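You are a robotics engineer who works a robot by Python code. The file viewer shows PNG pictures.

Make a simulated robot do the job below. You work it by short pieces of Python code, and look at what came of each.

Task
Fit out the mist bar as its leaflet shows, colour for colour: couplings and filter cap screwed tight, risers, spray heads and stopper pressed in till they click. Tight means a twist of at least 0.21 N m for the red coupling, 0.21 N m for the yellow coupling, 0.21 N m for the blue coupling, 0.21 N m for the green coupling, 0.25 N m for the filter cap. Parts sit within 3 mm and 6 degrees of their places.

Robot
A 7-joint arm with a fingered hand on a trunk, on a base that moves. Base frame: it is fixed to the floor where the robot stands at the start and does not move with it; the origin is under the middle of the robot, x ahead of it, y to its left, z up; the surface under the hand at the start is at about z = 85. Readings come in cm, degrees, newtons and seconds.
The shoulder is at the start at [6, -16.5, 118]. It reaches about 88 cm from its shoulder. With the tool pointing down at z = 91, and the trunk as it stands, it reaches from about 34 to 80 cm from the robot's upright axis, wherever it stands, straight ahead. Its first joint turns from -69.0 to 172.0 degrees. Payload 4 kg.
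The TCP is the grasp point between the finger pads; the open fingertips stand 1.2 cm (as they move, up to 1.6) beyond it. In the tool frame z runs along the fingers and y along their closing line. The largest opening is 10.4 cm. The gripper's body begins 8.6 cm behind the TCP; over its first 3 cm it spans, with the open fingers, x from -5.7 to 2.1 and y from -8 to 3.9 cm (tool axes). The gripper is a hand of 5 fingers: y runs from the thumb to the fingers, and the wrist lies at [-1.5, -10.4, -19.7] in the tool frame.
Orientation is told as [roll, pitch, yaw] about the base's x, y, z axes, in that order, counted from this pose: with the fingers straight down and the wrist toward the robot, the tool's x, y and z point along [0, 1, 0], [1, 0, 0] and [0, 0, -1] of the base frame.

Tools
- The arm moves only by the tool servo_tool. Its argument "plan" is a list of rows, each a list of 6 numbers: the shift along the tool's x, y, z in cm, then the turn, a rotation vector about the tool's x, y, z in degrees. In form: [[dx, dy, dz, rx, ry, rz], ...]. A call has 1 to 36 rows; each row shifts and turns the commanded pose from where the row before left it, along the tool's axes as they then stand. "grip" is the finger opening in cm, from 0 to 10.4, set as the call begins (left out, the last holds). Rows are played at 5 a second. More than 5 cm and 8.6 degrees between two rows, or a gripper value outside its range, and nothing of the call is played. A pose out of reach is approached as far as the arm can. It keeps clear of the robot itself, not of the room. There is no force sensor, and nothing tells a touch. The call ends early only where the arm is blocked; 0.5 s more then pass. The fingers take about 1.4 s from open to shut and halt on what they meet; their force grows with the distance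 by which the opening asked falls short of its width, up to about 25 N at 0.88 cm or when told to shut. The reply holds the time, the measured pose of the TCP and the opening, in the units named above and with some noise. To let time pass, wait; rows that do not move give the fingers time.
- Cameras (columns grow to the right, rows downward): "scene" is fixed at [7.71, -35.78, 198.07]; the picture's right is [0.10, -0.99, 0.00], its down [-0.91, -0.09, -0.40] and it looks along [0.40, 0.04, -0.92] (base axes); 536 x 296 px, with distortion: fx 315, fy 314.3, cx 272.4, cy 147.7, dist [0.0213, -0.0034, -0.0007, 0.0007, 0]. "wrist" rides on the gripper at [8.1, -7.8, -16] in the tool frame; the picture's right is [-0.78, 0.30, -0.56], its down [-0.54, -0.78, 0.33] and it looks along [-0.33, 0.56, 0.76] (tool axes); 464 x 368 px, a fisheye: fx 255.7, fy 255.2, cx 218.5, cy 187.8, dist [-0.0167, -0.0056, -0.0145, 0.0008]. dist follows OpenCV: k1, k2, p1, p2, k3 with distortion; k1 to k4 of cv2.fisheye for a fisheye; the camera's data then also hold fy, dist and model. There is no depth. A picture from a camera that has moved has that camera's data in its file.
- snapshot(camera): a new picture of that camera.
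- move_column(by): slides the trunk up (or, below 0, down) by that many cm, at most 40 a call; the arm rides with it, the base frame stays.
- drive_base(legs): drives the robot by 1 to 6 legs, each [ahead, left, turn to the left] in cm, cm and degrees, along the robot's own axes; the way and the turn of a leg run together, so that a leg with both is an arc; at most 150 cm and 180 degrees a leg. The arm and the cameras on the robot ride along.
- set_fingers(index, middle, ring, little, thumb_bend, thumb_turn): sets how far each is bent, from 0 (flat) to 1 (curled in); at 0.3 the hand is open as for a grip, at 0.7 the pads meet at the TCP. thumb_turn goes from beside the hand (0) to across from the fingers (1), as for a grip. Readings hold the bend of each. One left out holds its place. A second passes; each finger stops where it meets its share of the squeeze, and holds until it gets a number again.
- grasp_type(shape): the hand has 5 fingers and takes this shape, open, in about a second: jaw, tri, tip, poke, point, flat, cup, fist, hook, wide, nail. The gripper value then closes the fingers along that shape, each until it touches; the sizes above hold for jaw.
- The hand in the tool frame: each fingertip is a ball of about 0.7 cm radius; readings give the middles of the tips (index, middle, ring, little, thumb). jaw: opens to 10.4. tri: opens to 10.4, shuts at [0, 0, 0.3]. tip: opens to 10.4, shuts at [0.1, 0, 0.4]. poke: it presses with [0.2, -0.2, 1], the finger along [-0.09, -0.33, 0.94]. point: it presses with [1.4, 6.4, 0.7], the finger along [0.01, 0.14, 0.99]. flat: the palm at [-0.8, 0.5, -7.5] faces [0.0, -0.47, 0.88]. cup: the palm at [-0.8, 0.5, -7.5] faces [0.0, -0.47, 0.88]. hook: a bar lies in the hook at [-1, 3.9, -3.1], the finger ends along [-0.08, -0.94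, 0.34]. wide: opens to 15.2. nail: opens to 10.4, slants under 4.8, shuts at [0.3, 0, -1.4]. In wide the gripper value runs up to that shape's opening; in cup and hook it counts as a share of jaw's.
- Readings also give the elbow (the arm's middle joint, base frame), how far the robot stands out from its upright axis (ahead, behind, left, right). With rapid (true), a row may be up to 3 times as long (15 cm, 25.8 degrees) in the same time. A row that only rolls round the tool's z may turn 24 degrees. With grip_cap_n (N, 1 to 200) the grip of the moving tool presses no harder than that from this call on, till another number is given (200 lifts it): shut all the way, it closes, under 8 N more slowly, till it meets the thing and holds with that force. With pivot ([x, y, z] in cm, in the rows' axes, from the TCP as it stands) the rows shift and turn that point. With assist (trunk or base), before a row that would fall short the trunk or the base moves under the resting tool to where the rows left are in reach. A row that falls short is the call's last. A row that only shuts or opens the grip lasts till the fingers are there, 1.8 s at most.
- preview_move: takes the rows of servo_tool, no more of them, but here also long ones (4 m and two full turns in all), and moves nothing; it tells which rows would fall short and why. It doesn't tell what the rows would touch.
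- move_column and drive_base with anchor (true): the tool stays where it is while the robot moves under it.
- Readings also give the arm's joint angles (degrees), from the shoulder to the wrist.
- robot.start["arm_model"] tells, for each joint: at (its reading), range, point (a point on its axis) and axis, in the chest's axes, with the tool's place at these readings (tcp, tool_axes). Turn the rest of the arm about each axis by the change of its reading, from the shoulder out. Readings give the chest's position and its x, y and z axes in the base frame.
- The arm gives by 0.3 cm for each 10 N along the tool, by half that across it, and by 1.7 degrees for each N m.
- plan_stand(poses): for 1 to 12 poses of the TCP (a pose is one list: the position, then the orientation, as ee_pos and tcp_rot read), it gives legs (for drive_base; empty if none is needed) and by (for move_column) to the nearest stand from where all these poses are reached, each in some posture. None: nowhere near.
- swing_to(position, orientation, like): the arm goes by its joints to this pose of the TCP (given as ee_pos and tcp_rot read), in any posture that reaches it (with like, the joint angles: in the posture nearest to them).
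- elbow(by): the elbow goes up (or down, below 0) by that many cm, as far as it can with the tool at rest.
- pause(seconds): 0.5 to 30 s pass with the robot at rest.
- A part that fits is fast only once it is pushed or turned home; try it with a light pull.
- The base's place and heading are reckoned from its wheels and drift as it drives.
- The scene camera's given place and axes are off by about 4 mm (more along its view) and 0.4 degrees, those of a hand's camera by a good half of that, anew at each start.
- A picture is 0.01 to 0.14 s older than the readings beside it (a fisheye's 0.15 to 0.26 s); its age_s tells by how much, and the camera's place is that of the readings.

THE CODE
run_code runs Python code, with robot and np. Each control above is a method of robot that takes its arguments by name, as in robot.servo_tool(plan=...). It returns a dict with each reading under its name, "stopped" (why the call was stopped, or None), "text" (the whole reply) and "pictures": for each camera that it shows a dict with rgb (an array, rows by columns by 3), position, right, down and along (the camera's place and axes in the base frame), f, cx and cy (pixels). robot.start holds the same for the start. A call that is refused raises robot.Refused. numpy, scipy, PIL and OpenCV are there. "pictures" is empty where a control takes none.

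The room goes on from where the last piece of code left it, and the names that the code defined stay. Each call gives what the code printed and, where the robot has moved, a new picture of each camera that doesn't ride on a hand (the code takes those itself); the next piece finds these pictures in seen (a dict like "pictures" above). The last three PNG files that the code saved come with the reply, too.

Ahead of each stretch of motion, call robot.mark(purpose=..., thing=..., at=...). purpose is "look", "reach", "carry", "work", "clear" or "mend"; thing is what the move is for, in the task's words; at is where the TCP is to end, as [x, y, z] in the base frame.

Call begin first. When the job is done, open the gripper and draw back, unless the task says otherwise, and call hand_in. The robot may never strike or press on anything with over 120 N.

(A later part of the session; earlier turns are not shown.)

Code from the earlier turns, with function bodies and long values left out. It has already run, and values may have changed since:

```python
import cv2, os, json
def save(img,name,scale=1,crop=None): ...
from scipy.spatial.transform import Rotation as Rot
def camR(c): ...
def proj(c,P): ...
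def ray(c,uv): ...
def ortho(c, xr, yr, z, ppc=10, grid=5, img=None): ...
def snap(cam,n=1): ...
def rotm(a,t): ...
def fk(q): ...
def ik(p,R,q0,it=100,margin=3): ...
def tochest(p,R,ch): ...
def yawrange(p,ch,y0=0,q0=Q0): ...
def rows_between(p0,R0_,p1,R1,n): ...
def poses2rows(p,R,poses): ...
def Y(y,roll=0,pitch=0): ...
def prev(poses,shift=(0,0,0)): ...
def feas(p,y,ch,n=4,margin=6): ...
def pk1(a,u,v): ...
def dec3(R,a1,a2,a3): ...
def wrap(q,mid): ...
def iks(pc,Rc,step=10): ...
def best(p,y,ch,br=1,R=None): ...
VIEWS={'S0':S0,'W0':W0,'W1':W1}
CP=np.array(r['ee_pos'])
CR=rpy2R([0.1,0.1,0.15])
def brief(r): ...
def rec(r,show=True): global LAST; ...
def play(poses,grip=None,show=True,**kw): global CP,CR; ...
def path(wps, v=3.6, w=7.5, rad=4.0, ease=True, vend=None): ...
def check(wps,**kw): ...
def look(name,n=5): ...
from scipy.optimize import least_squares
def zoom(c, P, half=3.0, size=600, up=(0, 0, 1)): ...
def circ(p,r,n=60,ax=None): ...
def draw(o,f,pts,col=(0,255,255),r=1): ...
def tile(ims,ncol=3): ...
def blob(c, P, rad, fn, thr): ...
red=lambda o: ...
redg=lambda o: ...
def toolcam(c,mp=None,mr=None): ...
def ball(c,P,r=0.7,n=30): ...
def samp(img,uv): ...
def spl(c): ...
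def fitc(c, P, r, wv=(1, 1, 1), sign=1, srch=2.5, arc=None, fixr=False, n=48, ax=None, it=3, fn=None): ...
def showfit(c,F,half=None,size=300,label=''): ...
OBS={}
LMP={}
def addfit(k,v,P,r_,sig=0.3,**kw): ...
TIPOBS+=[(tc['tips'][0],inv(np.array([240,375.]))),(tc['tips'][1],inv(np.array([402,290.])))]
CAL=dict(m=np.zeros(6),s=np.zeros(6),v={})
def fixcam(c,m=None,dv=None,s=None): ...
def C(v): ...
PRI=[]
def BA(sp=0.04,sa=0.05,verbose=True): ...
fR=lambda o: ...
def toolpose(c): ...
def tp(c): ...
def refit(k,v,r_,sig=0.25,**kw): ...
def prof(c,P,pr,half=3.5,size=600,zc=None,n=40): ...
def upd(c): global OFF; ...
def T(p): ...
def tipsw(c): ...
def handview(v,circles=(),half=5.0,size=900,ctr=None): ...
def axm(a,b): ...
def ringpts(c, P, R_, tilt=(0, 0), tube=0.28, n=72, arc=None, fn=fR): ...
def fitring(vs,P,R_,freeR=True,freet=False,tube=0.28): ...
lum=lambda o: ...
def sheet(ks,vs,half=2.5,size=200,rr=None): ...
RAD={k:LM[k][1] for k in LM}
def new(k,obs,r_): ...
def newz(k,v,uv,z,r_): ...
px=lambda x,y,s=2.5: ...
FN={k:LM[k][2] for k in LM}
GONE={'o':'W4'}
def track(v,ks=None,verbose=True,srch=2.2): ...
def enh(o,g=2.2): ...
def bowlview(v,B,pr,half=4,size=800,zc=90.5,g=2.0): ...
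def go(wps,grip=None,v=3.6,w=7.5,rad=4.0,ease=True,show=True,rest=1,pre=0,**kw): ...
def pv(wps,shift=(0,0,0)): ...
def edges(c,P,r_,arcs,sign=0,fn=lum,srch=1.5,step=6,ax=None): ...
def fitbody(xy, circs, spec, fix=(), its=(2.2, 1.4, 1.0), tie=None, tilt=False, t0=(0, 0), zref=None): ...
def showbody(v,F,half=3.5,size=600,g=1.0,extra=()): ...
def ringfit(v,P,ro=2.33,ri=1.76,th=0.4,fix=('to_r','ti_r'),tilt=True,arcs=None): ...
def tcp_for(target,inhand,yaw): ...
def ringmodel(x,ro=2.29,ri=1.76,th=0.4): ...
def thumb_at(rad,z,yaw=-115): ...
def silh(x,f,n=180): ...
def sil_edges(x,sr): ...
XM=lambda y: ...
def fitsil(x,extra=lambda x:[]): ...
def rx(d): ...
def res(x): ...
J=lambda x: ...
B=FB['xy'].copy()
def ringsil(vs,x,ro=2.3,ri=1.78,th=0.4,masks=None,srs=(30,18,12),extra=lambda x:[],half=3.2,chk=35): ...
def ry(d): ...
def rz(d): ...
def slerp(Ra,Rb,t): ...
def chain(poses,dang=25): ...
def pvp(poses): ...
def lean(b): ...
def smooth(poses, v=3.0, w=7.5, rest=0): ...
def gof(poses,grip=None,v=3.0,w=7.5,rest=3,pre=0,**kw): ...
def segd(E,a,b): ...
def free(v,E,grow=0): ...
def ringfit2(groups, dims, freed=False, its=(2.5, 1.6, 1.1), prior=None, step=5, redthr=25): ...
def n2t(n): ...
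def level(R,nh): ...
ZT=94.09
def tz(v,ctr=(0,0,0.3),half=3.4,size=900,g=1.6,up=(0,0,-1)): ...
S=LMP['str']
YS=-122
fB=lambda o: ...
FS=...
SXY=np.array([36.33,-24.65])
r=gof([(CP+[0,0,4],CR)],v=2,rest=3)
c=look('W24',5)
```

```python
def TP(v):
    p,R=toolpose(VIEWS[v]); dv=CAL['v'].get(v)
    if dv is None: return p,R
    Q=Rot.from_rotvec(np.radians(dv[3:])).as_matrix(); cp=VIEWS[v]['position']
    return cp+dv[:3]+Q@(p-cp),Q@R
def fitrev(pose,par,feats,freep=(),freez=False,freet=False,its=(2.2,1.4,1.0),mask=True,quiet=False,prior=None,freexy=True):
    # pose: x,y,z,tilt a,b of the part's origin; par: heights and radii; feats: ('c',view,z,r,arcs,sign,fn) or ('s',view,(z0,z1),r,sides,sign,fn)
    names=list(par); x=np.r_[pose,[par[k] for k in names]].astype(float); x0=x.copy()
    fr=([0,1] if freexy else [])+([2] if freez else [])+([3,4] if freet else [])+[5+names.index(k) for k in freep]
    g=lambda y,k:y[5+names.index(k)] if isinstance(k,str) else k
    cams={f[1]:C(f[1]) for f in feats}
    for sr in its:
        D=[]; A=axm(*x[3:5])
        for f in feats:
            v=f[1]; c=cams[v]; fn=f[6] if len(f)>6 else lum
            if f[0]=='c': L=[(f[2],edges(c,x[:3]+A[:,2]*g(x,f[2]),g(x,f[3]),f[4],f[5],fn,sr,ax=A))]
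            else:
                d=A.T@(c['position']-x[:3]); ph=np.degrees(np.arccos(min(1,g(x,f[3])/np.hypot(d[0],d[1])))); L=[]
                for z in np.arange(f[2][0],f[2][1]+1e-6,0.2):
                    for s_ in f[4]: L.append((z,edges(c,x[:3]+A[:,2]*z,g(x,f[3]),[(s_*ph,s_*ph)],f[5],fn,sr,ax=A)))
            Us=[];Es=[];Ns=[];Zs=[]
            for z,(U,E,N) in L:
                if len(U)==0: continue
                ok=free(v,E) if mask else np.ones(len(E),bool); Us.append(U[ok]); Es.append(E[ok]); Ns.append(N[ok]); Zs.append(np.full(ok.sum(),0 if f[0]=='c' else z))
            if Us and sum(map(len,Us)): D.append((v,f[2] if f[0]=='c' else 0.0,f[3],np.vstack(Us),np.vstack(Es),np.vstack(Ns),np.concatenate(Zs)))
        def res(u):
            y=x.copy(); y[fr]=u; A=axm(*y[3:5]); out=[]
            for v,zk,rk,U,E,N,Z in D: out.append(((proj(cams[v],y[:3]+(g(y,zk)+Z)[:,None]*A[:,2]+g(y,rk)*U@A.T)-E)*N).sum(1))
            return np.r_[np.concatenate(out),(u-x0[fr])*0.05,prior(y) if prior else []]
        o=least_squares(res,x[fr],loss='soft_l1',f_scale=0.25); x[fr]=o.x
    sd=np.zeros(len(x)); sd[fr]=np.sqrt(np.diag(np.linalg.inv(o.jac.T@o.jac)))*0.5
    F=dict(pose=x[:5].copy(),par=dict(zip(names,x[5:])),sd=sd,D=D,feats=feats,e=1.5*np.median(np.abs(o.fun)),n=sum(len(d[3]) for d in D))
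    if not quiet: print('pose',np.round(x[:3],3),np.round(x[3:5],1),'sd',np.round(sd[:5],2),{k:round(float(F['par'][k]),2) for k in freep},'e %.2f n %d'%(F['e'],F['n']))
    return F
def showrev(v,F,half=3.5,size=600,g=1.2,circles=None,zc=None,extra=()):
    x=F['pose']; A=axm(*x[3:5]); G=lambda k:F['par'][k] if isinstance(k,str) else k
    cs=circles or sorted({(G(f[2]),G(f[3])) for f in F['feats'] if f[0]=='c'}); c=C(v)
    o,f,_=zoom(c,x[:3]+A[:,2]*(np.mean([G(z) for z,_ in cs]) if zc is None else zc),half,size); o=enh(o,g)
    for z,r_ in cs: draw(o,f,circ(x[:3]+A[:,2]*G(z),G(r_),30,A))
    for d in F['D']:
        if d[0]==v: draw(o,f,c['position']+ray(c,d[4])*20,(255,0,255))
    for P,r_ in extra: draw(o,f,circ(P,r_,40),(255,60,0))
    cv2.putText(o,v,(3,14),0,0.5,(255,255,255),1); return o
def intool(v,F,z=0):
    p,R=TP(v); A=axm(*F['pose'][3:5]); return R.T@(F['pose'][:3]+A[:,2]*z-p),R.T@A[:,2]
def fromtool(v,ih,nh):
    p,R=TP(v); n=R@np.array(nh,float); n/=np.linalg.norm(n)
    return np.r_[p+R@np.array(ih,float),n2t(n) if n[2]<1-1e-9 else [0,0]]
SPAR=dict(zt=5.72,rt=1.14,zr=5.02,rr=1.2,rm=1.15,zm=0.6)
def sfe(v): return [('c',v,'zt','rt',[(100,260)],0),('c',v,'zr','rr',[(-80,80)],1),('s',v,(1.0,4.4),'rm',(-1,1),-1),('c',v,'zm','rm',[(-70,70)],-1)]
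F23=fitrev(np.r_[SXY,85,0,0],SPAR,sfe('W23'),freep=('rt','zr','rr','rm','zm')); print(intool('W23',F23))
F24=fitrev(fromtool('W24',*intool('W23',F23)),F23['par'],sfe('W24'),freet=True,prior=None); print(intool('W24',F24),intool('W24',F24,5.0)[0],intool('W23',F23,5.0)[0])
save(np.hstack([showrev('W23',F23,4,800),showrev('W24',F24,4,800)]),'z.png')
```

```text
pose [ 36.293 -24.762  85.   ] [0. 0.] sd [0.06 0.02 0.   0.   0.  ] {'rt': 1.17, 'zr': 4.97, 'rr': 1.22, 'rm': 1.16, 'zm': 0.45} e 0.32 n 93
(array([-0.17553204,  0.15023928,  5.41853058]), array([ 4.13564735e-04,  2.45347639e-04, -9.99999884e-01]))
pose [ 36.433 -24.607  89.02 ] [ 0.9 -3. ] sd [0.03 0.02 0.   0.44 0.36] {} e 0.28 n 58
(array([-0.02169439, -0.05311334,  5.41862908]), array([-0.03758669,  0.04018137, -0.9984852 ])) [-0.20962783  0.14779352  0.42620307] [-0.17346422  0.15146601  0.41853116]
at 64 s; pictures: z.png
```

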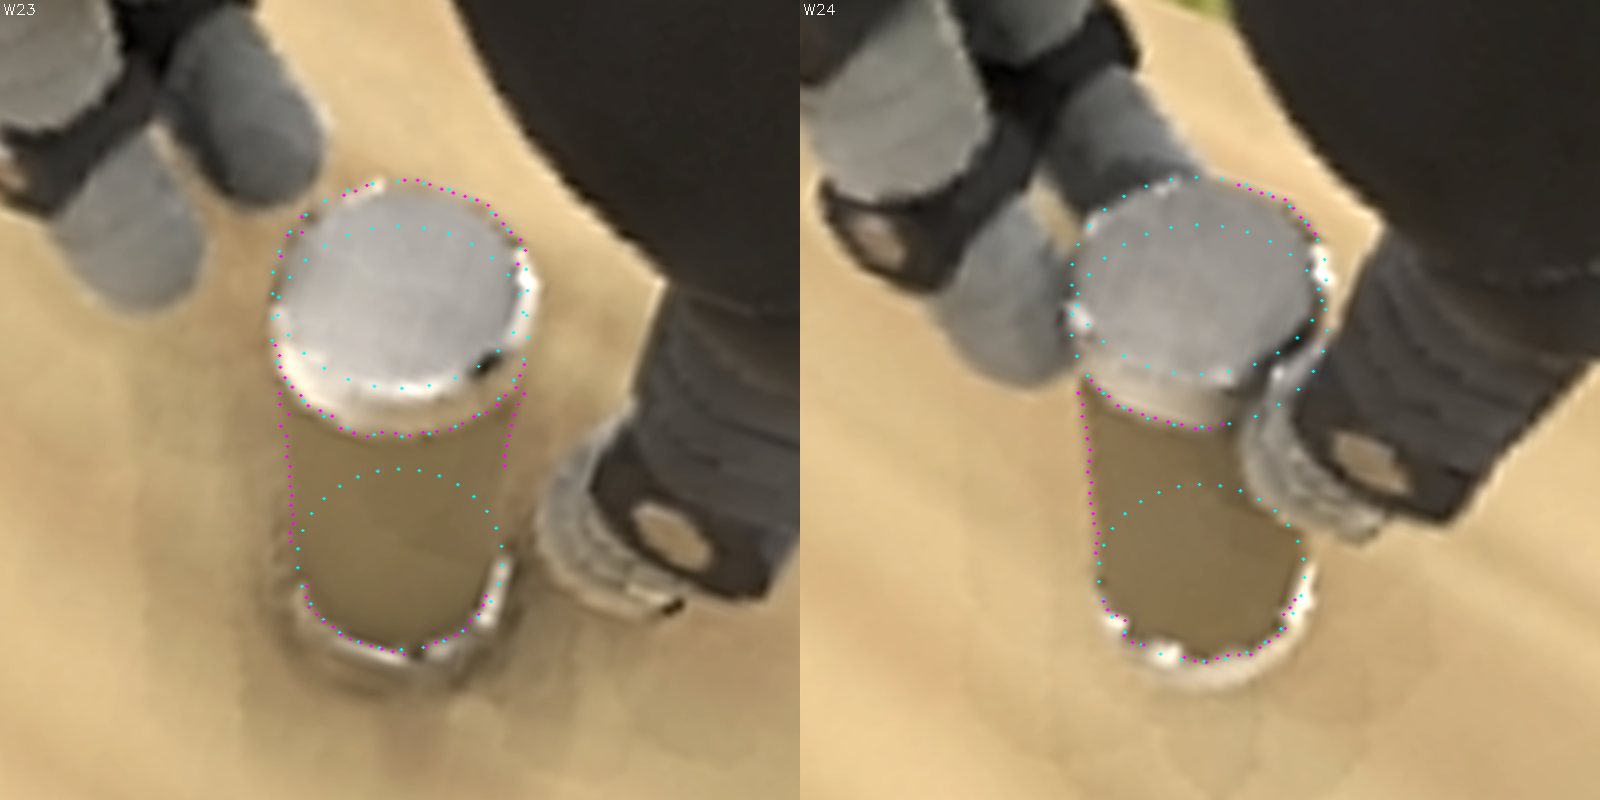

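```python
ims=[]; NEWT=[]
for v,idx in [('W2',(0,1)),('W3',(0,1)),('W4',(0,1)),('W14',(0,1)),('W15',(1,)),('W17',(0,)),('W23',(0,1)),('W13',(0,1)),('W21',(0,))]:
    spl(VIEWS[v]); tc=fixcam(toolcam(VIEWS[v]))
    for i in idx:
        P=tc['tips'][i].copy(); d=P-tc['position']; d/=np.linalg.norm(d)
        sh=np.array([0,0.35,-1.0]); a=-(sh-d*(sh@d)); a/=np.linalg.norm(a); b=np.cross(d,a); Q=P.copy(); rr=0.68
        for sr in (3,1.8,1.2):
            t=np.radians(np.arange(-95,96,8)); U=np.cos(t)[:,None]*a+np.sin(t)[:,None]*b
            uv=proj(tc,Q+rr*U); N=proj(tc,Q+(rr+.01)*U)-uv; N/=np.linalg.norm(N,axis=1)[:,None]
            s=np.arange(-sr-.5,sr+.51,.1); pr=samp(tc['_s'],uv[:,None]+s[None,:,None]*N[:,None]); g=np.linalg.norm(pr[:,:-10]-pr[:,10:],axis=-1); j=g.argmax(1); E=uv+s[5:-5][j][:,None]*N; ok=(j>0)&(j<g.shape[1]-1)&(g.max(1)>10)
            o_=least_squares(lambda x:np.r_[((proj(tc,Q+x[0]*a+x[1]*b+(rr+x[2])*U[ok])-E[ok])*N[ok]).sum(1),(rr+x[2]-0.69)*10],np.zeros(3),loss='soft_l1',f_scale=.25)
            Q=Q+o_.x[0]*a+o_.x[1]*b; rr+=o_.x[2]
        e=np.median(np.abs(o_.fun)); dd=camR(tc)@(Q-P); print(v,i,np.round(dd[:2],2),'r %.2f e %.2f n %d'%(rr,e,ok.sum()))
        o,f,_=zoom(tc,P,1.5,240,up=(0,0,-1)); draw(o,f,ball(tc,Q,rr,24)); draw(o,f,P[None],(255,0,0),2); draw(o,f,Q[None],(0,255,255),2); cv2.putText(o,v,(3,14),0,0.5,(255,255,255),1); ims.append(o)
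        if e<0.25 and ok.sum()>14 and abs(rr-0.69)<0.08: NEWT.append((P,proj(tc,Q)))
save(tile(ims,8),'z.png'); print(len(NEWT))
```

```text
W2 0 [-0.02  0.03] r 0.69 e 0.17 n 23
W2 1 [ 0.09 -0.  ] r 0.66 e 0.10 n 24
W3 0 [-0.06  0.12] r 0.69 e 0.30 n 22
W3 1 [-0.03  0.11] r 0.64 e 0.10 n 23
W4 0 [-0.02  0.05] r 0.70 e 0.10 n 24
W4 1 [-0.03 -0.06] r 0.80 e 0.24 n 24
W14 0 [0.01 0.07] r 0.72 e 0.18 n 24
W14 1 [0.02 0.  ] r 0.70 e 0.18 n 22
W15 1 [-0.03  0.03] r 0.65 e 0.19 n 24
W17 0 [-0.02 -0.09] r 0.69 e 0.14 n 22
W23 0 [-0.06  0.07] r 0.62 e 0.22 n 24
W23 1 [-0.06  0.02] r 0.64 e 0.13 n 24
W13 0 [-0.09  0.08] r 0.64 e 0.30 n 24
W13 1 [-0.04 -0.01] r 0.66 e 0.17 n 24
W21 0 [0.02 0.01] r 0.70 e 0.15 n 22
12
at 64 s; pictures: z.png
```

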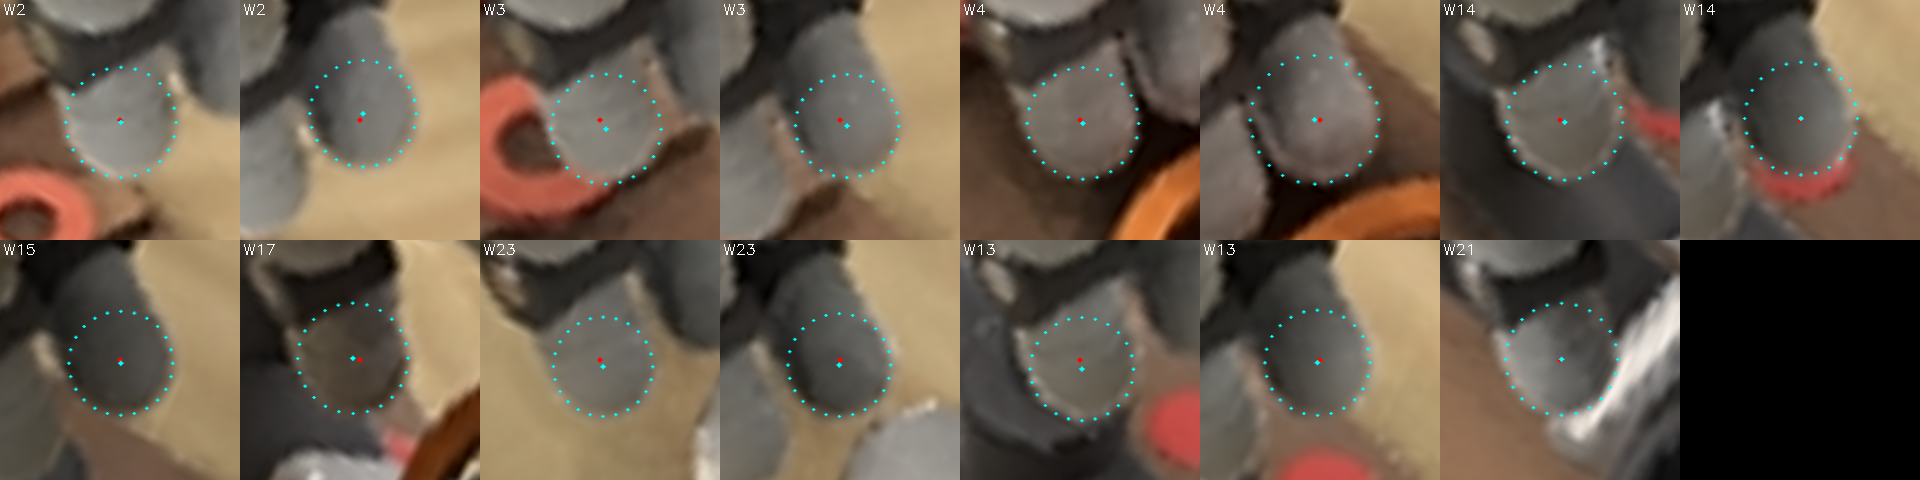

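```python
TIPOBS[:]=NEWT
newz('dB','W22',px(304,125,2),86.74,0.8); newz('dG','W22',px(340,76,2),86.74,0.8); newz('sc4','W22',px(374,35,2),86.87,0.42); newz('sc3','S0',px(1122,631,3),86.87,0.42)
for k in('dR','dY','dB','dG'): FN[k]=None
FN['sc3']=FN['sc4']=lum
for k in ('dR','dY'):
    for v in ('W22','W8','W7'):
        try: F=fitc(C(v),LMP[k],0.8,sign=0,srch=3); print(k,v,np.round(F['P'],2),round(F['r'],2),round(F['rms'],2),F['n'])
        except Exception as ex: print(k,v,'-')
save(sheet(['dR','dY','dB','dG','sc2','sc3','sc4','str'],['W22','W23','W24','W19','W21','W9','S0'],2.0,200),'z.png')
```

```text
dB [ 37.41 -50.09  86.74]
dG [ 34.25 -57.55  86.74]
sc4 [ 30.34 -66.48  86.87]
sc3 [ 36.63 -69.26  86.87]
dR W22 [ 43.72 -35.31  86.74] 0.85 0.32 48
dR W8 [ 43.74 -35.33  86.74] 0.84 0.38 47
dR W7 [ 43.7  -35.3   86.74] 0.83 0.15 48
dY W22 [ 40.59 -42.73  86.74] 0.89 0.15 48
dY W8 [ 40.61 -42.72  86.74] 0.91 0.28 48
dY W7 [ 40.33 -42.47  86.74] 0.71 0.48 32
at 64 s; pictures: z.png
```

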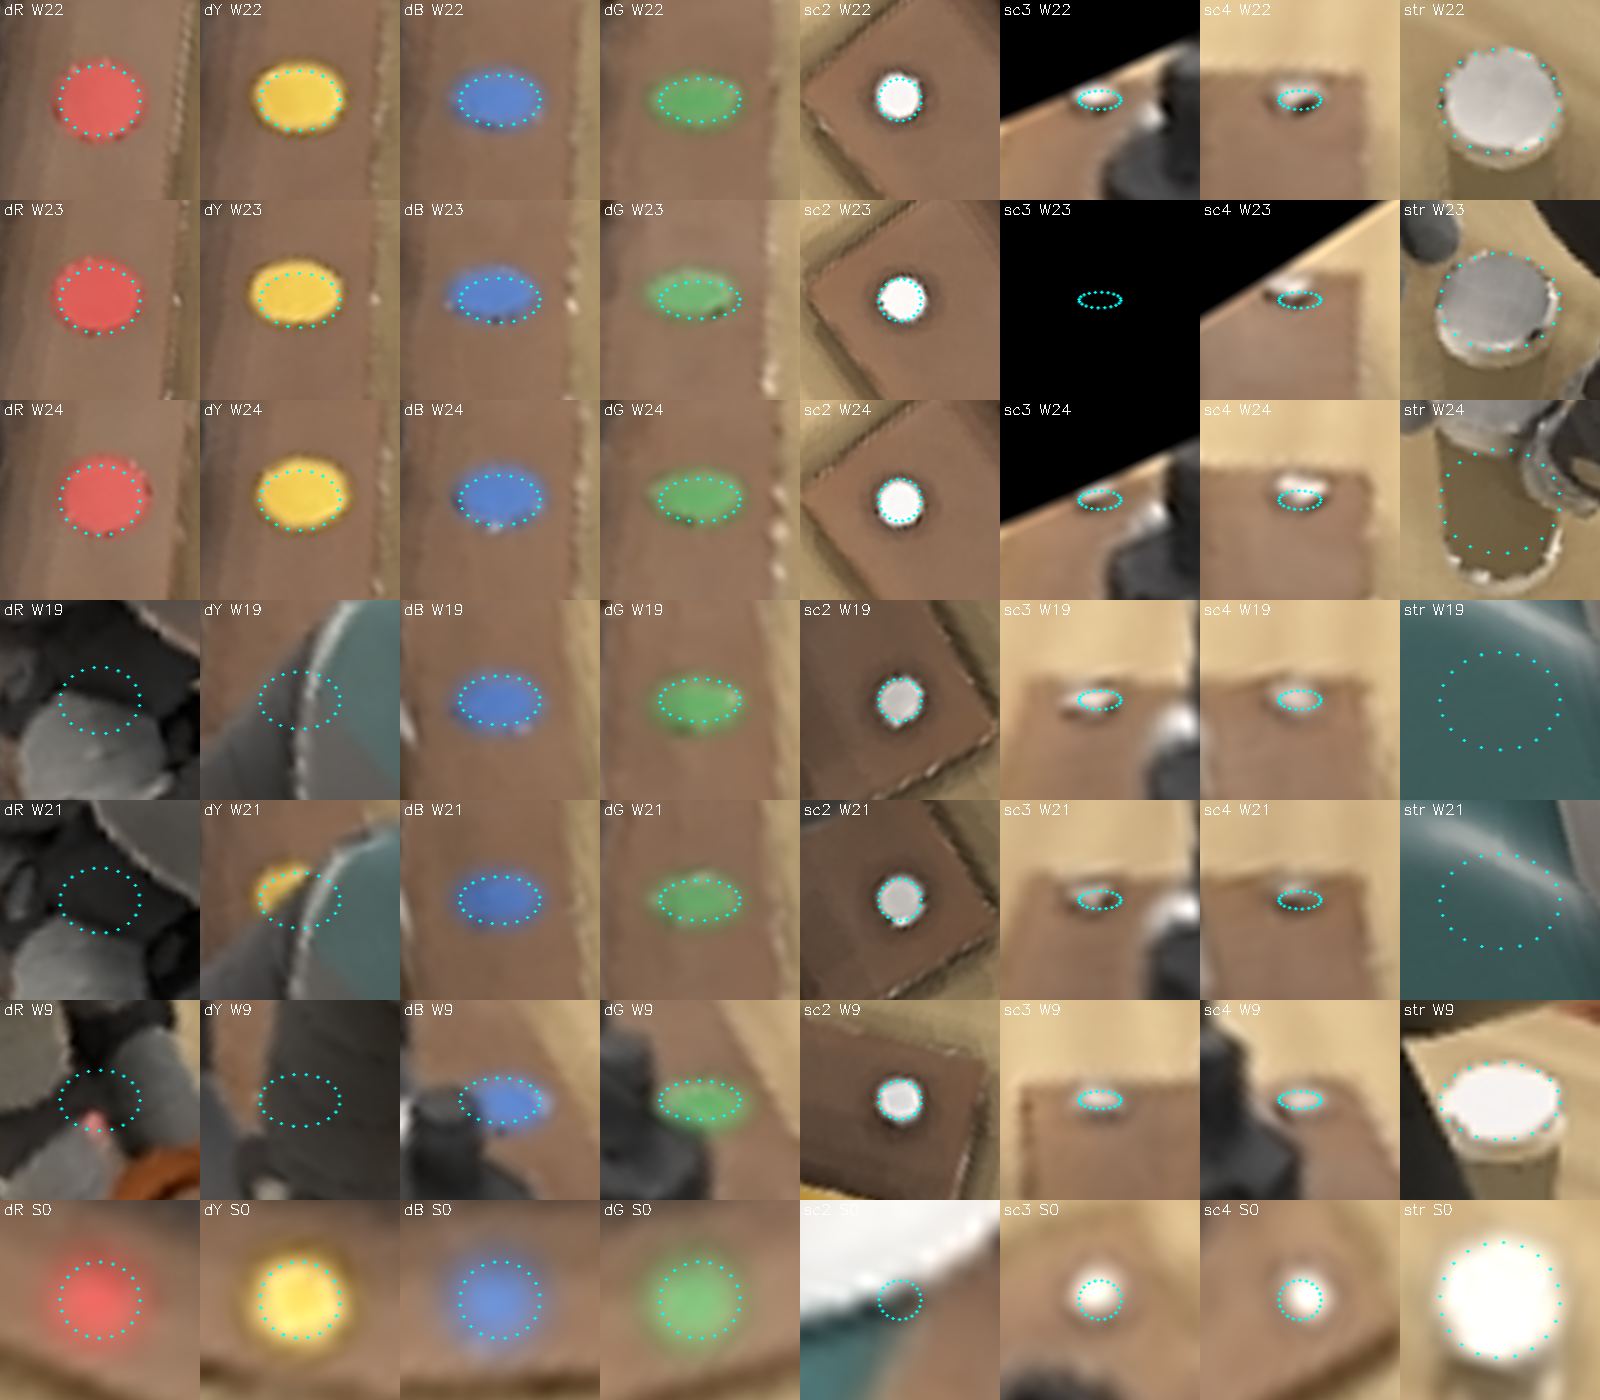

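```python
for k in('dR','dY','dB','dG'): RAD[k]=0.87
GONE['str']='W23'
for v in ['W7','W8','W13','W14','W15','W16','W17','W18','W19','W20','W21','W22','W23','W24','S0']: track(v,['dR','dY','dB','dG','sc1','sc2','sc3','sc4'],srch=3)
for v in ('W22','W23'):
    F=fitrev(np.r_[SXY,85,0,0],F23['par'],sfe(v),quiet=True); OBS[('str',v)]=(proj(C(v),F['pose'][:3]+[0,0,5.72]),0.4)
PRI.append(lambda D:np.array([D['dB'][2]-D['dR'][2],D['dG'][2]-D['dR'][2],D['sc3'][2]-D['sc1'][2],D['sc4'][2]-D['sc1'][2]])/0.02)
BA(sp=0.085,sa=0.07)
def poserep(vs):
    for v in vs:
        p,R=TP(v); c=VIEWS[v]; print(v,'true-cmd',np.round(p-c['CP'],2),np.round(np.degrees(Rot.from_matrix(R@c['CR'].T).as_rotvec()),2),'| read-cmd',np.round(c['ee']-c['CP'],2))
poserep(['W8','W9','W13','W14','W15','W16','W17','W18','W19','W20','W21','W22','W23','W24'])
F23=fitrev(np.r_[SXY,85,0,0],F23['par'],sfe('W23')+sfe('W22')+sfe('W8')+sfe('W18')+sfe('W16'),freep=('rt','zr','rr','rm','zm','zt')); print(intool('W23',F23,5.0))
```

```text
W7 dR(0.1) sc1(0.2) sc2(0.4)
W8 dR(0.3) dY(0.4) sc1(0.1) sc2(0.4)
W13 dR(0.1) dB(0.3) dG(0.6) sc1(0.3) sc2(0.1) sc4(0.9)
W14 sc1(0.1) sc2(0.3) sc4(0.2)
W15 dR(0.1) sc1(0.2) sc2(0.1)
W16 dR(0.2) sc1(0.2) sc2(0.2) sc4(0.5)
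W17 
W18 
W19 dB(0.2) dG(0.4) sc1(0.1) sc2(0.2) sc4(0.7)
W20 dB(0.1) dG(0.1) sc1(0.1) sc2(0.1) sc3(0.5) sc4(0.4)
W21 dB(0.4) dG(0.5) sc1(0.2) sc2(0.3)
W22 dR(0.1) dY(0.5) dB(0.3) dG(0.4) sc2(0.8)
W23 dR(1.5) dY(1.6) dB(1.5) dG(1.4) sc2(1.1)
W24 dR(1.3) dY(1.3) dB(0.7) dG(0.7) sc2(0.7)
S0 dR(0.4) dY(0.1) dB(0.2) dG(0.3) sc1(0.1) sc3(0.6) sc4(0.6)
mount [-0.06  -0.188  0.179 -0.043  0.049  0.071] sd [0.038 0.034 0.056 0.075 0.091 0.08 ]
scene [ 0.21 -0.16  0.04 -0.14 -0.12  0.14]
chi 0.4433134852960639
   cBh [ 74.7  -19.98  89.64] sd [0.13 0.09 0.11] n 2
   cGh [84.33  4.33 89.64] sd [0.11 0.07 0.1 ] n 8
   cap [77.01  7.29 88.55] sd [0.09 0.06 0.1 ] n 8
    dB [ 37.44 -50.12  86.8 ] sd [0.08 0.1  0.08] n 8
    dG [ 34.34 -57.56  86.8 ] sd [0.1  0.13 0.08] n 8
    dR [ 43.69 -35.32  86.8 ] sd [0.05 0.05 0.08] n 10
    dY [ 40.58 -42.72  86.8 ] sd [0.06 0.08 0.08] n 5
    hB [62.73 12.04 87.62] sd [0.07 0.07 0.07] n 5
    hG [ 59.09 -18.76  87.6 ] sd [0.03 0.05 0.07] n 9
    hR [ 62.84 -22.79  87.64] sd [0.04 0.05 0.08] n 14
    hY [67.91  9.72 87.62] sd [0.07 0.06 0.08] n 8
     o [65.54 -5.92 86.72] sd [0.08 0.1  0.24] n 3
   sc1 [ 55.88 -24.15  86.91] sd [0.03 0.04 0.07] n 15
   sc2 [ 49.43 -21.41  86.92] sd [0.03 0.04 0.08] n 14
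   sc3 [ 36.79 -69.4   86.91] sd [0.13 0.19 0.08] n 2
   sc4 [ 30.33 -66.68  86.9 ] sd [0.13 0.16 0.08] n 6
   stp [ 71.41 -26.07  87.69] sd [0.11 0.07 0.14] n 7
   str [ 36.31 -24.67  90.76] sd [0.08 0.04 0.1 ] n 8
    w1 [72.01 -6.59 86.74] sd [0.06 0.06 0.09] n 5
    w2 [76.47 -7.3  86.74] sd [0.06 0.06 0.08] n 8
    w3 [80.93 -7.87 86.74] sd [0.07 0.07 0.09] n 7
    w4 [85.39 -8.44 86.74] sd [0.09 0.08 0.09] n 7
bad []
W8 true-cmd [0.06 0.18 0.02] [0.1  0.01 0.35] | read-cmd [-0.01  0.21 -0.02]
W9 true-cmd [-0.04  0.27  0.09] [ 0.13 -0.09  0.19] | read-cmd [-0.04  0.35  0.28]
W13 true-cmd [-0.02  0.21 -0.04] [0.14 0.03 0.17] | read-cmd [-0.02  0.12  0.03]
W14 true-cmd [0.05 0.25 0.01] [0.13 0.01 0.23] | read-cmd [-0.05  0.12  0.19]
W15 true-cmd [0.05 0.17 0.09] [0.09 0.13 0.19] | read-cmd [-0.02  0.19  0.07]
W16 true-cmd [ 0.03  0.27 -0.07] [-0.32  0.23 -0.16] | read-cmd [0.03 0.32 0.07]
W17 true-cmd [0.12 0.29 0.08] [-0.12 -0.04 -0.02] | read-cmd [0.05 0.34 0.13]
W18 true-cmd [0.08 0.22 0.08] [-0.16 -0.14  0.03] | read-cmd [-0.08  0.18  0.26]
W19 true-cmd [-0.02  0.29  0.06] [0.19 0.04 0.35] | read-cmd [-0.11  0.33  0.09]
W20 true-cmd [0.02 0.26 0.02] [0.25 0.11 0.39] | read-cmd [-0.02  0.26  0.09]
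W21 true-cmd [-0.01  0.2   0.12] [0.13 0.05 0.36] | read-cmd [-0.15  0.15  0.16]
W22 true-cmd [0.02 0.26 0.16] [ 0.12 -0.03  0.19] | read-cmd [0.03 0.28 0.16]
W23 true-cmd [0.14 0.25 0.11] [ 0.01 -0.01  0.19] | read-cmd [0.   0.18 0.21]
W24 true-cmd [0.16 0.25 0.17] [ 0.09 -0.01  0.21] | read-cmd [0.09 0.17 0.13]
pose [ 36.268 -24.7    85.   ] [0. 0.] sd [0.02 0.01 0.   0.   0.  ] {'rt': 1.13, 'zr': 5.09, 'rr': 1.26, 'rm': 1.16, 'zm': 0.45, 'zt': 5.76} e 0.35 n 493
(array([-0.14876842,  0.16290996,  0.34188828]), array([ 1.20001903e-04, -2.82645140e-04, -9.99999953e-01]))
at 64 s; pictures: none, as the robot has not moved
```

```python
IHF=np.array([0.06,-0.12,5.22]); NH=np.array([-0.0376,0.040,-0.9985]); OFF=np.array([0.03,0.23,0.05])
SPAR=dict(F23['par']); SPAR.update(rt=1.16,zr=4.97,rr=1.22,zt=5.72)
Rp=level(Y(-50),NH); pe=np.r_[B,ZT+0.45]-Rp@IHF
r=gof([(T((38,-25,99)),Y(-120)),(T((43,-26.3,101.5)),Y(-100)),(T(pe+[-1.5,0.3,1.8]),slerp(Y(-100),Rp,0.85)),(T(pe+[0,0,0.9]),Rp),(T(pe),Rp)],rest=4); print(r['fingertips'],r['joint angles'])
c=look('W25',6); print(tp(c)); track('W25',srch=3)
F25=fitrev(fromtool('W25',IHF,NH),SPAR,sfe('W25')[:3],freet=True); print(intool('W25',F25))
BP=dict(zs=92.31+0.4,ro=2.3,zt=94.09,rn=1.6,ri=1.27,zb=86.87,rb=2.21,zq=92.31)
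o,f,_=zoom(C('W25'),np.r_[B,95],4.2,900); o=enh(o,1.5); o1=o.copy()
for z,r_ in((94.09,1.27),(94.09,1.62),(92.71,2.3),(86.87,2.21)): draw(o1,f,circ(np.r_[B,z],r_),(255,0,255))
A=axm(*F25['pose'][3:])
for z,r_ in((0,1.2),(0.45,1.16),(5.72,1.16)): draw(o1,f,circ(F25['pose'][:3]+A[:,2]*z,r_,40,A))
save(np.hstack([o,o1]),'z.png')
```

```text
t 67.2 pos [50.55, -27.7, 99.78] rot [-2.2, -2.0, -49.7] w 1.61 stopped None | meas-cmd [0.02 0.22 0.07] [0.19 0.22 0.26]
[[0.87, 1.4, 0.39], [-0.89, 1.36, 0.42], [-2.42, -0.56, -6.48], [-3.72, -0.66, -7.09], [-0.01, -1.67, 0.32]] [124.1, 73.7, -125.3, 130.3, -122.1, 94.1, -76.2]
tool by camera [ 50.61 -27.67  99.66] [ -2.16  -2.11 -49.82] | minus cmd [ 0.08  0.26 -0.05] [0.12 0.12 0.14]
W25 sc1(0.9) sc2(1.3) hR(1.2) stp(0.8) cBh(0.2)
pose [ 50.532 -27.207  94.436] [6.6 0.3] sd [0.05 0.24 0.   2.54 0.81] {} e 0.19 n 32
(array([ 0.43766828, -0.59294327,  5.1882697 ]), array([-0.10780247,  0.12696089, -0.98603223]))
at 67 s; pictures: scene, z.png
```

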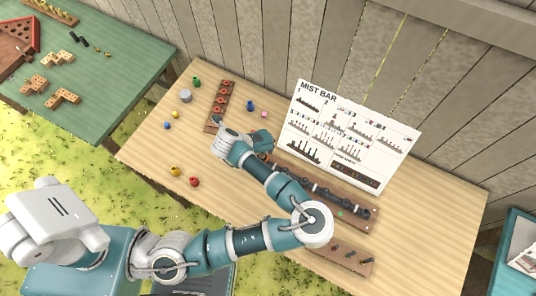

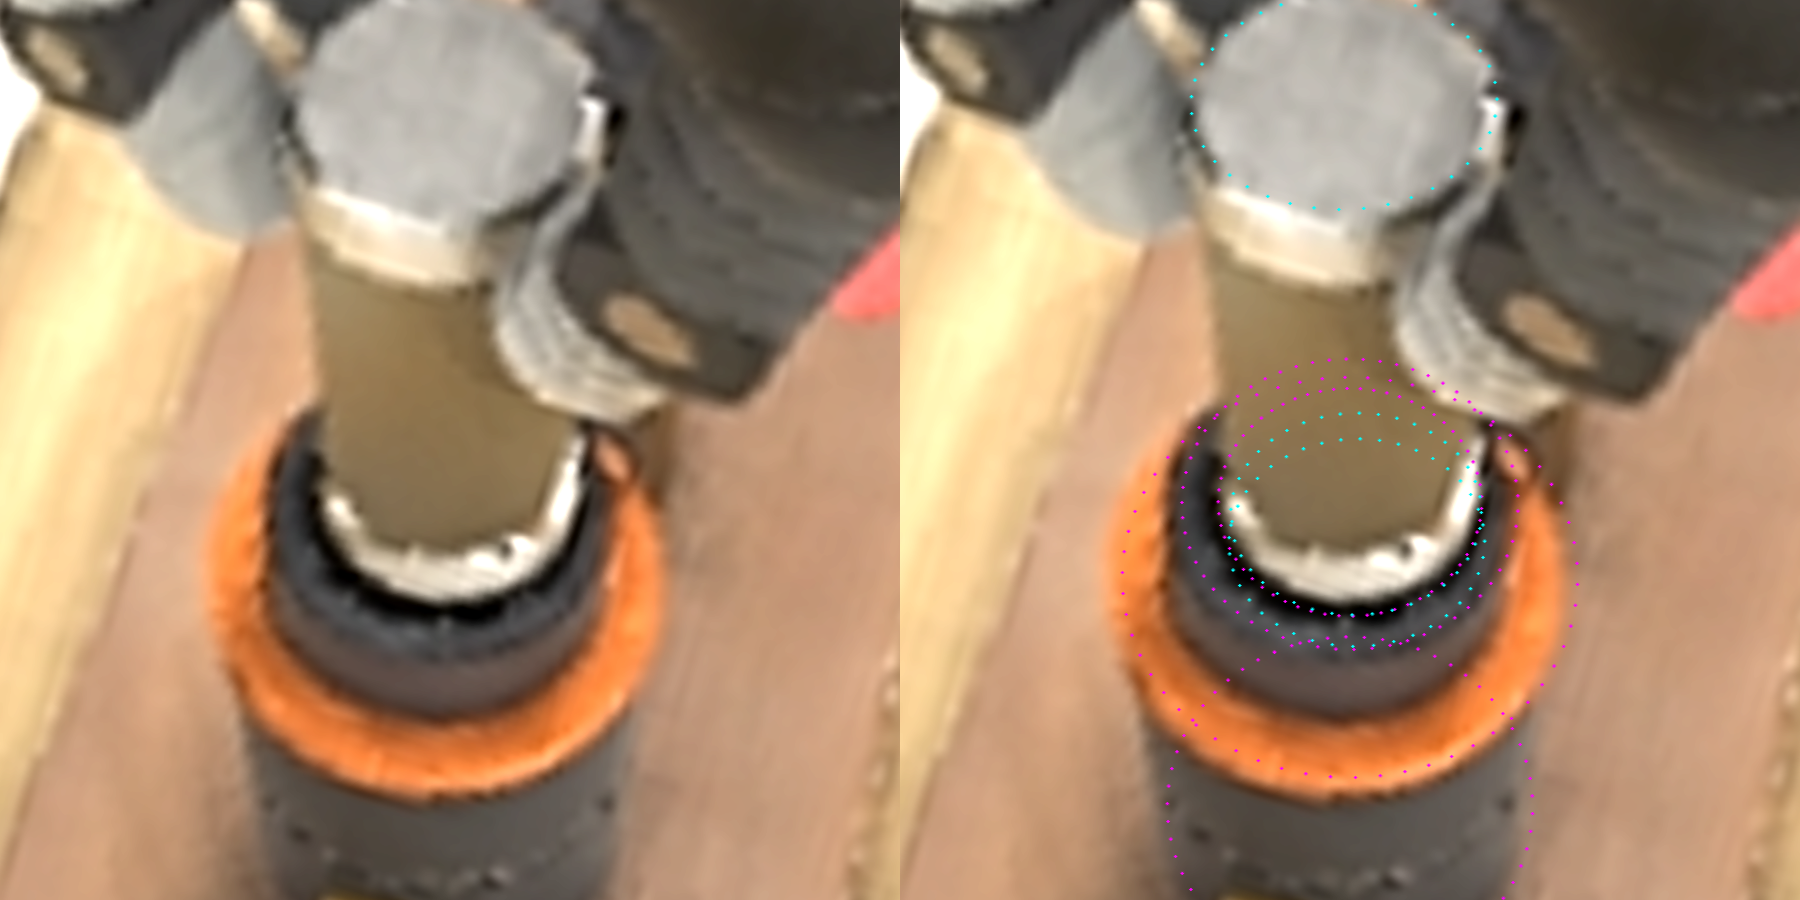

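```python
F25=fitrev(fromtool('W25',IHF,NH),SPAR,sfe('W25')+[('c','W25',0.03,1.2,[(-75,75)],1)],freet=True); print(intool('W25',F25))
fo=lambda o:o[...,0]-0.5*o[...,2]
FBw=fitrev(np.r_[B,0,0,0],dict(zt=94.09,ri=1.29,zr=92.71,rn=1.7,zo=92.45,ro=2.3),[('c','W25','zt','ri',[(-95,60)],-1),('c','W25','zr','rn',[(-80,80)],-1,fo),('s','W25',(92.9,93.7),'rn',(-1,1),-1,fo),('s','W25',(89.0,91.0),2.21,(-1,1),-1)],freep=('ri','rn','zr'))
print('foot - mouth',np.round(F25['pose'][:2]-FBw['pose'][:2],3),'gap',round(F25['pose'][2]-94.09,2))
save(np.hstack([showrev('W25',F25,4,800),showrev('W25',FBw,4,800,g=1.6)]),'z.png')
```

```text
pose [ 50.523 -27.753  94.436] [1.  0.5] sd [0.02 0.02 0.   0.28 0.33] {} e 0.25 n 66
(array([ 0.07971352, -0.1817324 ,  5.2169766 ]), array([-0.04178347,  0.05549498, -0.99758431]))
pose [ 50.649 -27.76    0.   ] [0. 0.] sd [0.01 0.04 0.   0.   0.  ] {'ri': 1.26, 'rn': 1.73, 'zr': 92.86} e 0.32 n 79
foot - mouth [-0.126  0.007] gap 0.35
at 67 s; pictures: z.png
```

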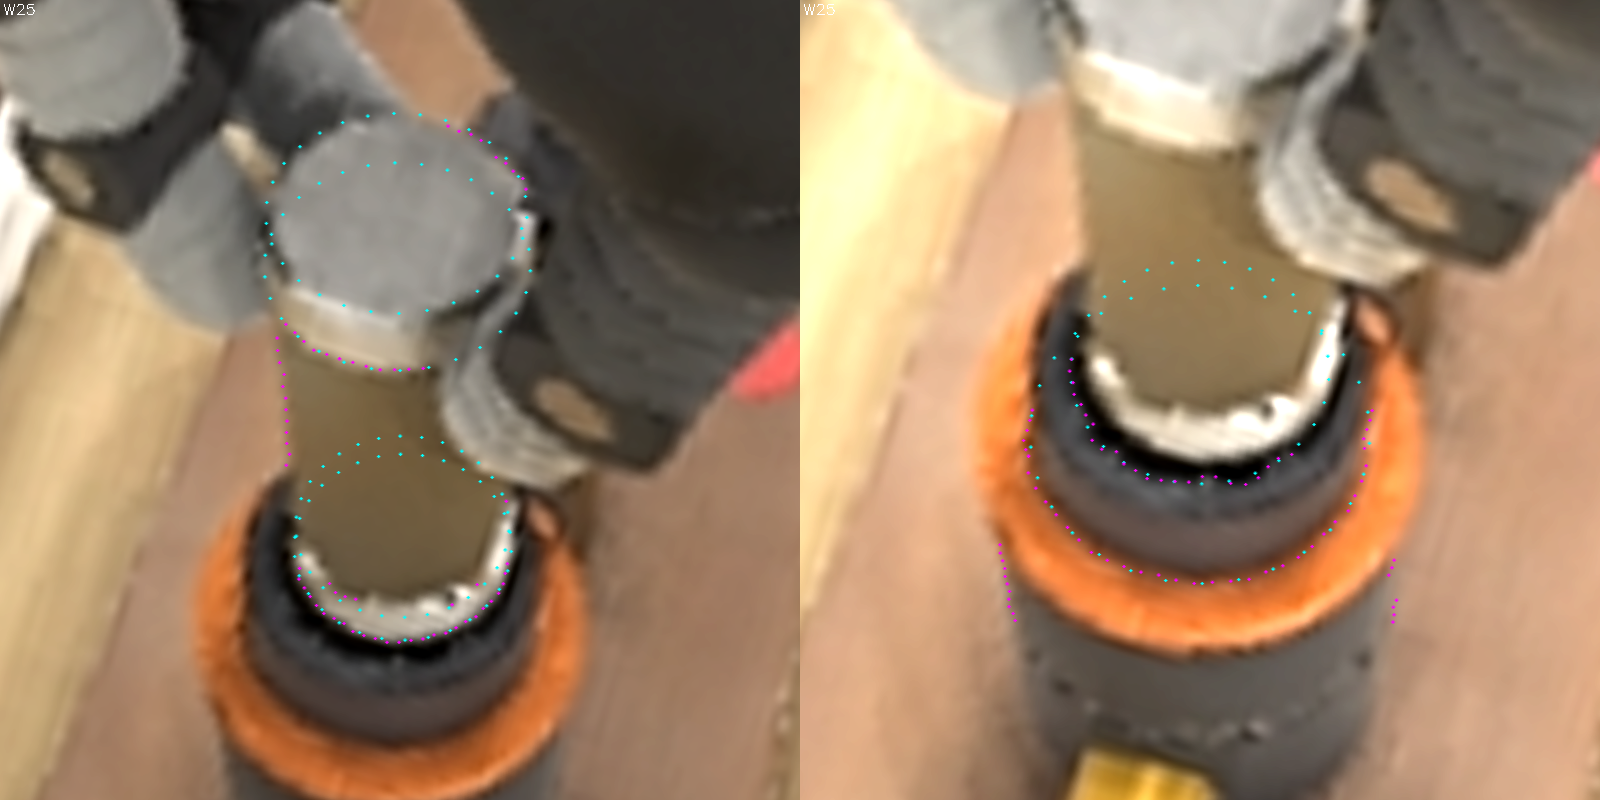

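```python
NH=np.array([-0.04,0.048,-0.998]); IHF=np.array([0.07,-0.15,5.22]); foot=CP+CR@IHF+[0.12,-0.04,0]; Rp=level(CR,NH); p0=foot-Rp@IHF
r=play([(p0,Rp)]+[(p0-[0,0,z],Rp) for z in (0.25,0.55,0.85,1.1,1.1,1.1,1.1)])
c=look('W26',4); print(tp(c))
save(np.hstack([tz('W25',(0,0,3),4.2,800,1.4)[0],tz('W26',(0,0,3),4.2,800,1.4)[0]]),'z.png')
```

```text
t 68.9 pos [50.59, -27.62, 98.79] rot [-2.3, -3.1, -49.8] w 1.56 stopped None | meas-cmd [-0.03  0.28  0.18] [-0.04 -0.12  0.15]
tool by camera [ 50.61 -27.56  98.66] [ -2.28  -3.1  -49.83] | minus cmd [-0.01  0.34  0.05] [-0.03 -0.14  0.13]
at 69 s; pictures: scene, z.png
```

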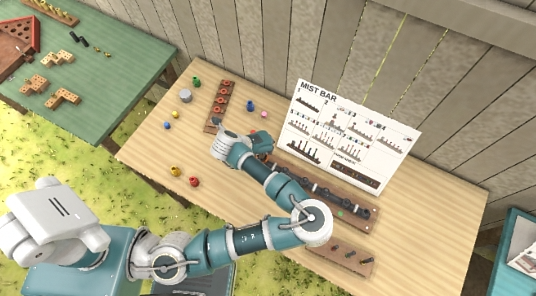

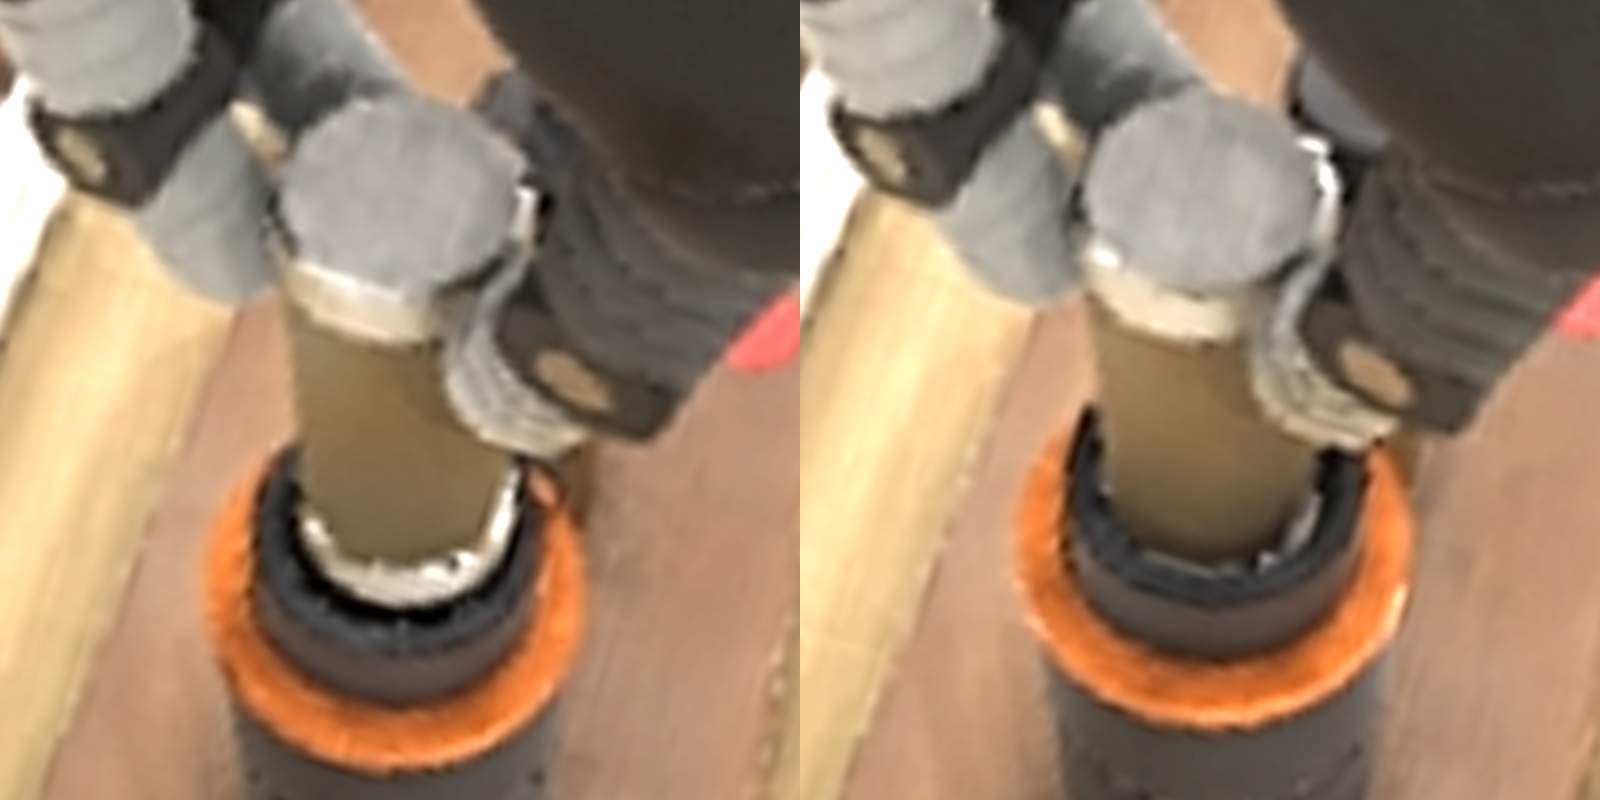

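```python
r=gof([(CP-[0,0,3.3],CR)],v=0.9,rest=1)
robot.mark(purpose='clear',thing='filter strainer',at=[50.5,-27.9,100])
r=play([(CP,CR)]*3,grip=5.0)
c=look('W27',4); print(tp(c)); track('W27',srch=3)
o,f,_=zoom(C('W27'),np.r_[B,94],4.2,900); o=enh(o,1.3); o1=o.copy()
for z,r_ in((94.09,1.62),(92.71,2.3),(95.8,1.16),(95.0,1.16)): draw(o1,f,circ(np.r_[B,z],r_),(255,0,255))
save(np.hstack([o,o1]),'z.png')
```

```text
t 70.2 pos [50.57, -27.76, 95.45] rot [-2.3, -3.1, -49.8] w 1.61 stopped None | meas-cmd [-0.05  0.14  0.14] [-0.04 -0.12  0.15]
t 72.2 pos [50.55, -27.76, 95.46] rot [-2.3, -3.1, -49.8] w 4.96 stopped None | meas-cmd [-0.07  0.14  0.15] [-0.04 -0.12  0.15]
tool by camera [ 50.69 -27.66  95.4 ] [ -2.22  -3.12 -49.78] | minus cmd [0.06 0.25 0.1 ] [-0.01 -0.2   0.18]
W27 sc1(1.3) sc2(1.1) hR(1.4) stp(1.2) cBh(0.7)
at 72 s; pictures: scene, z.png
```

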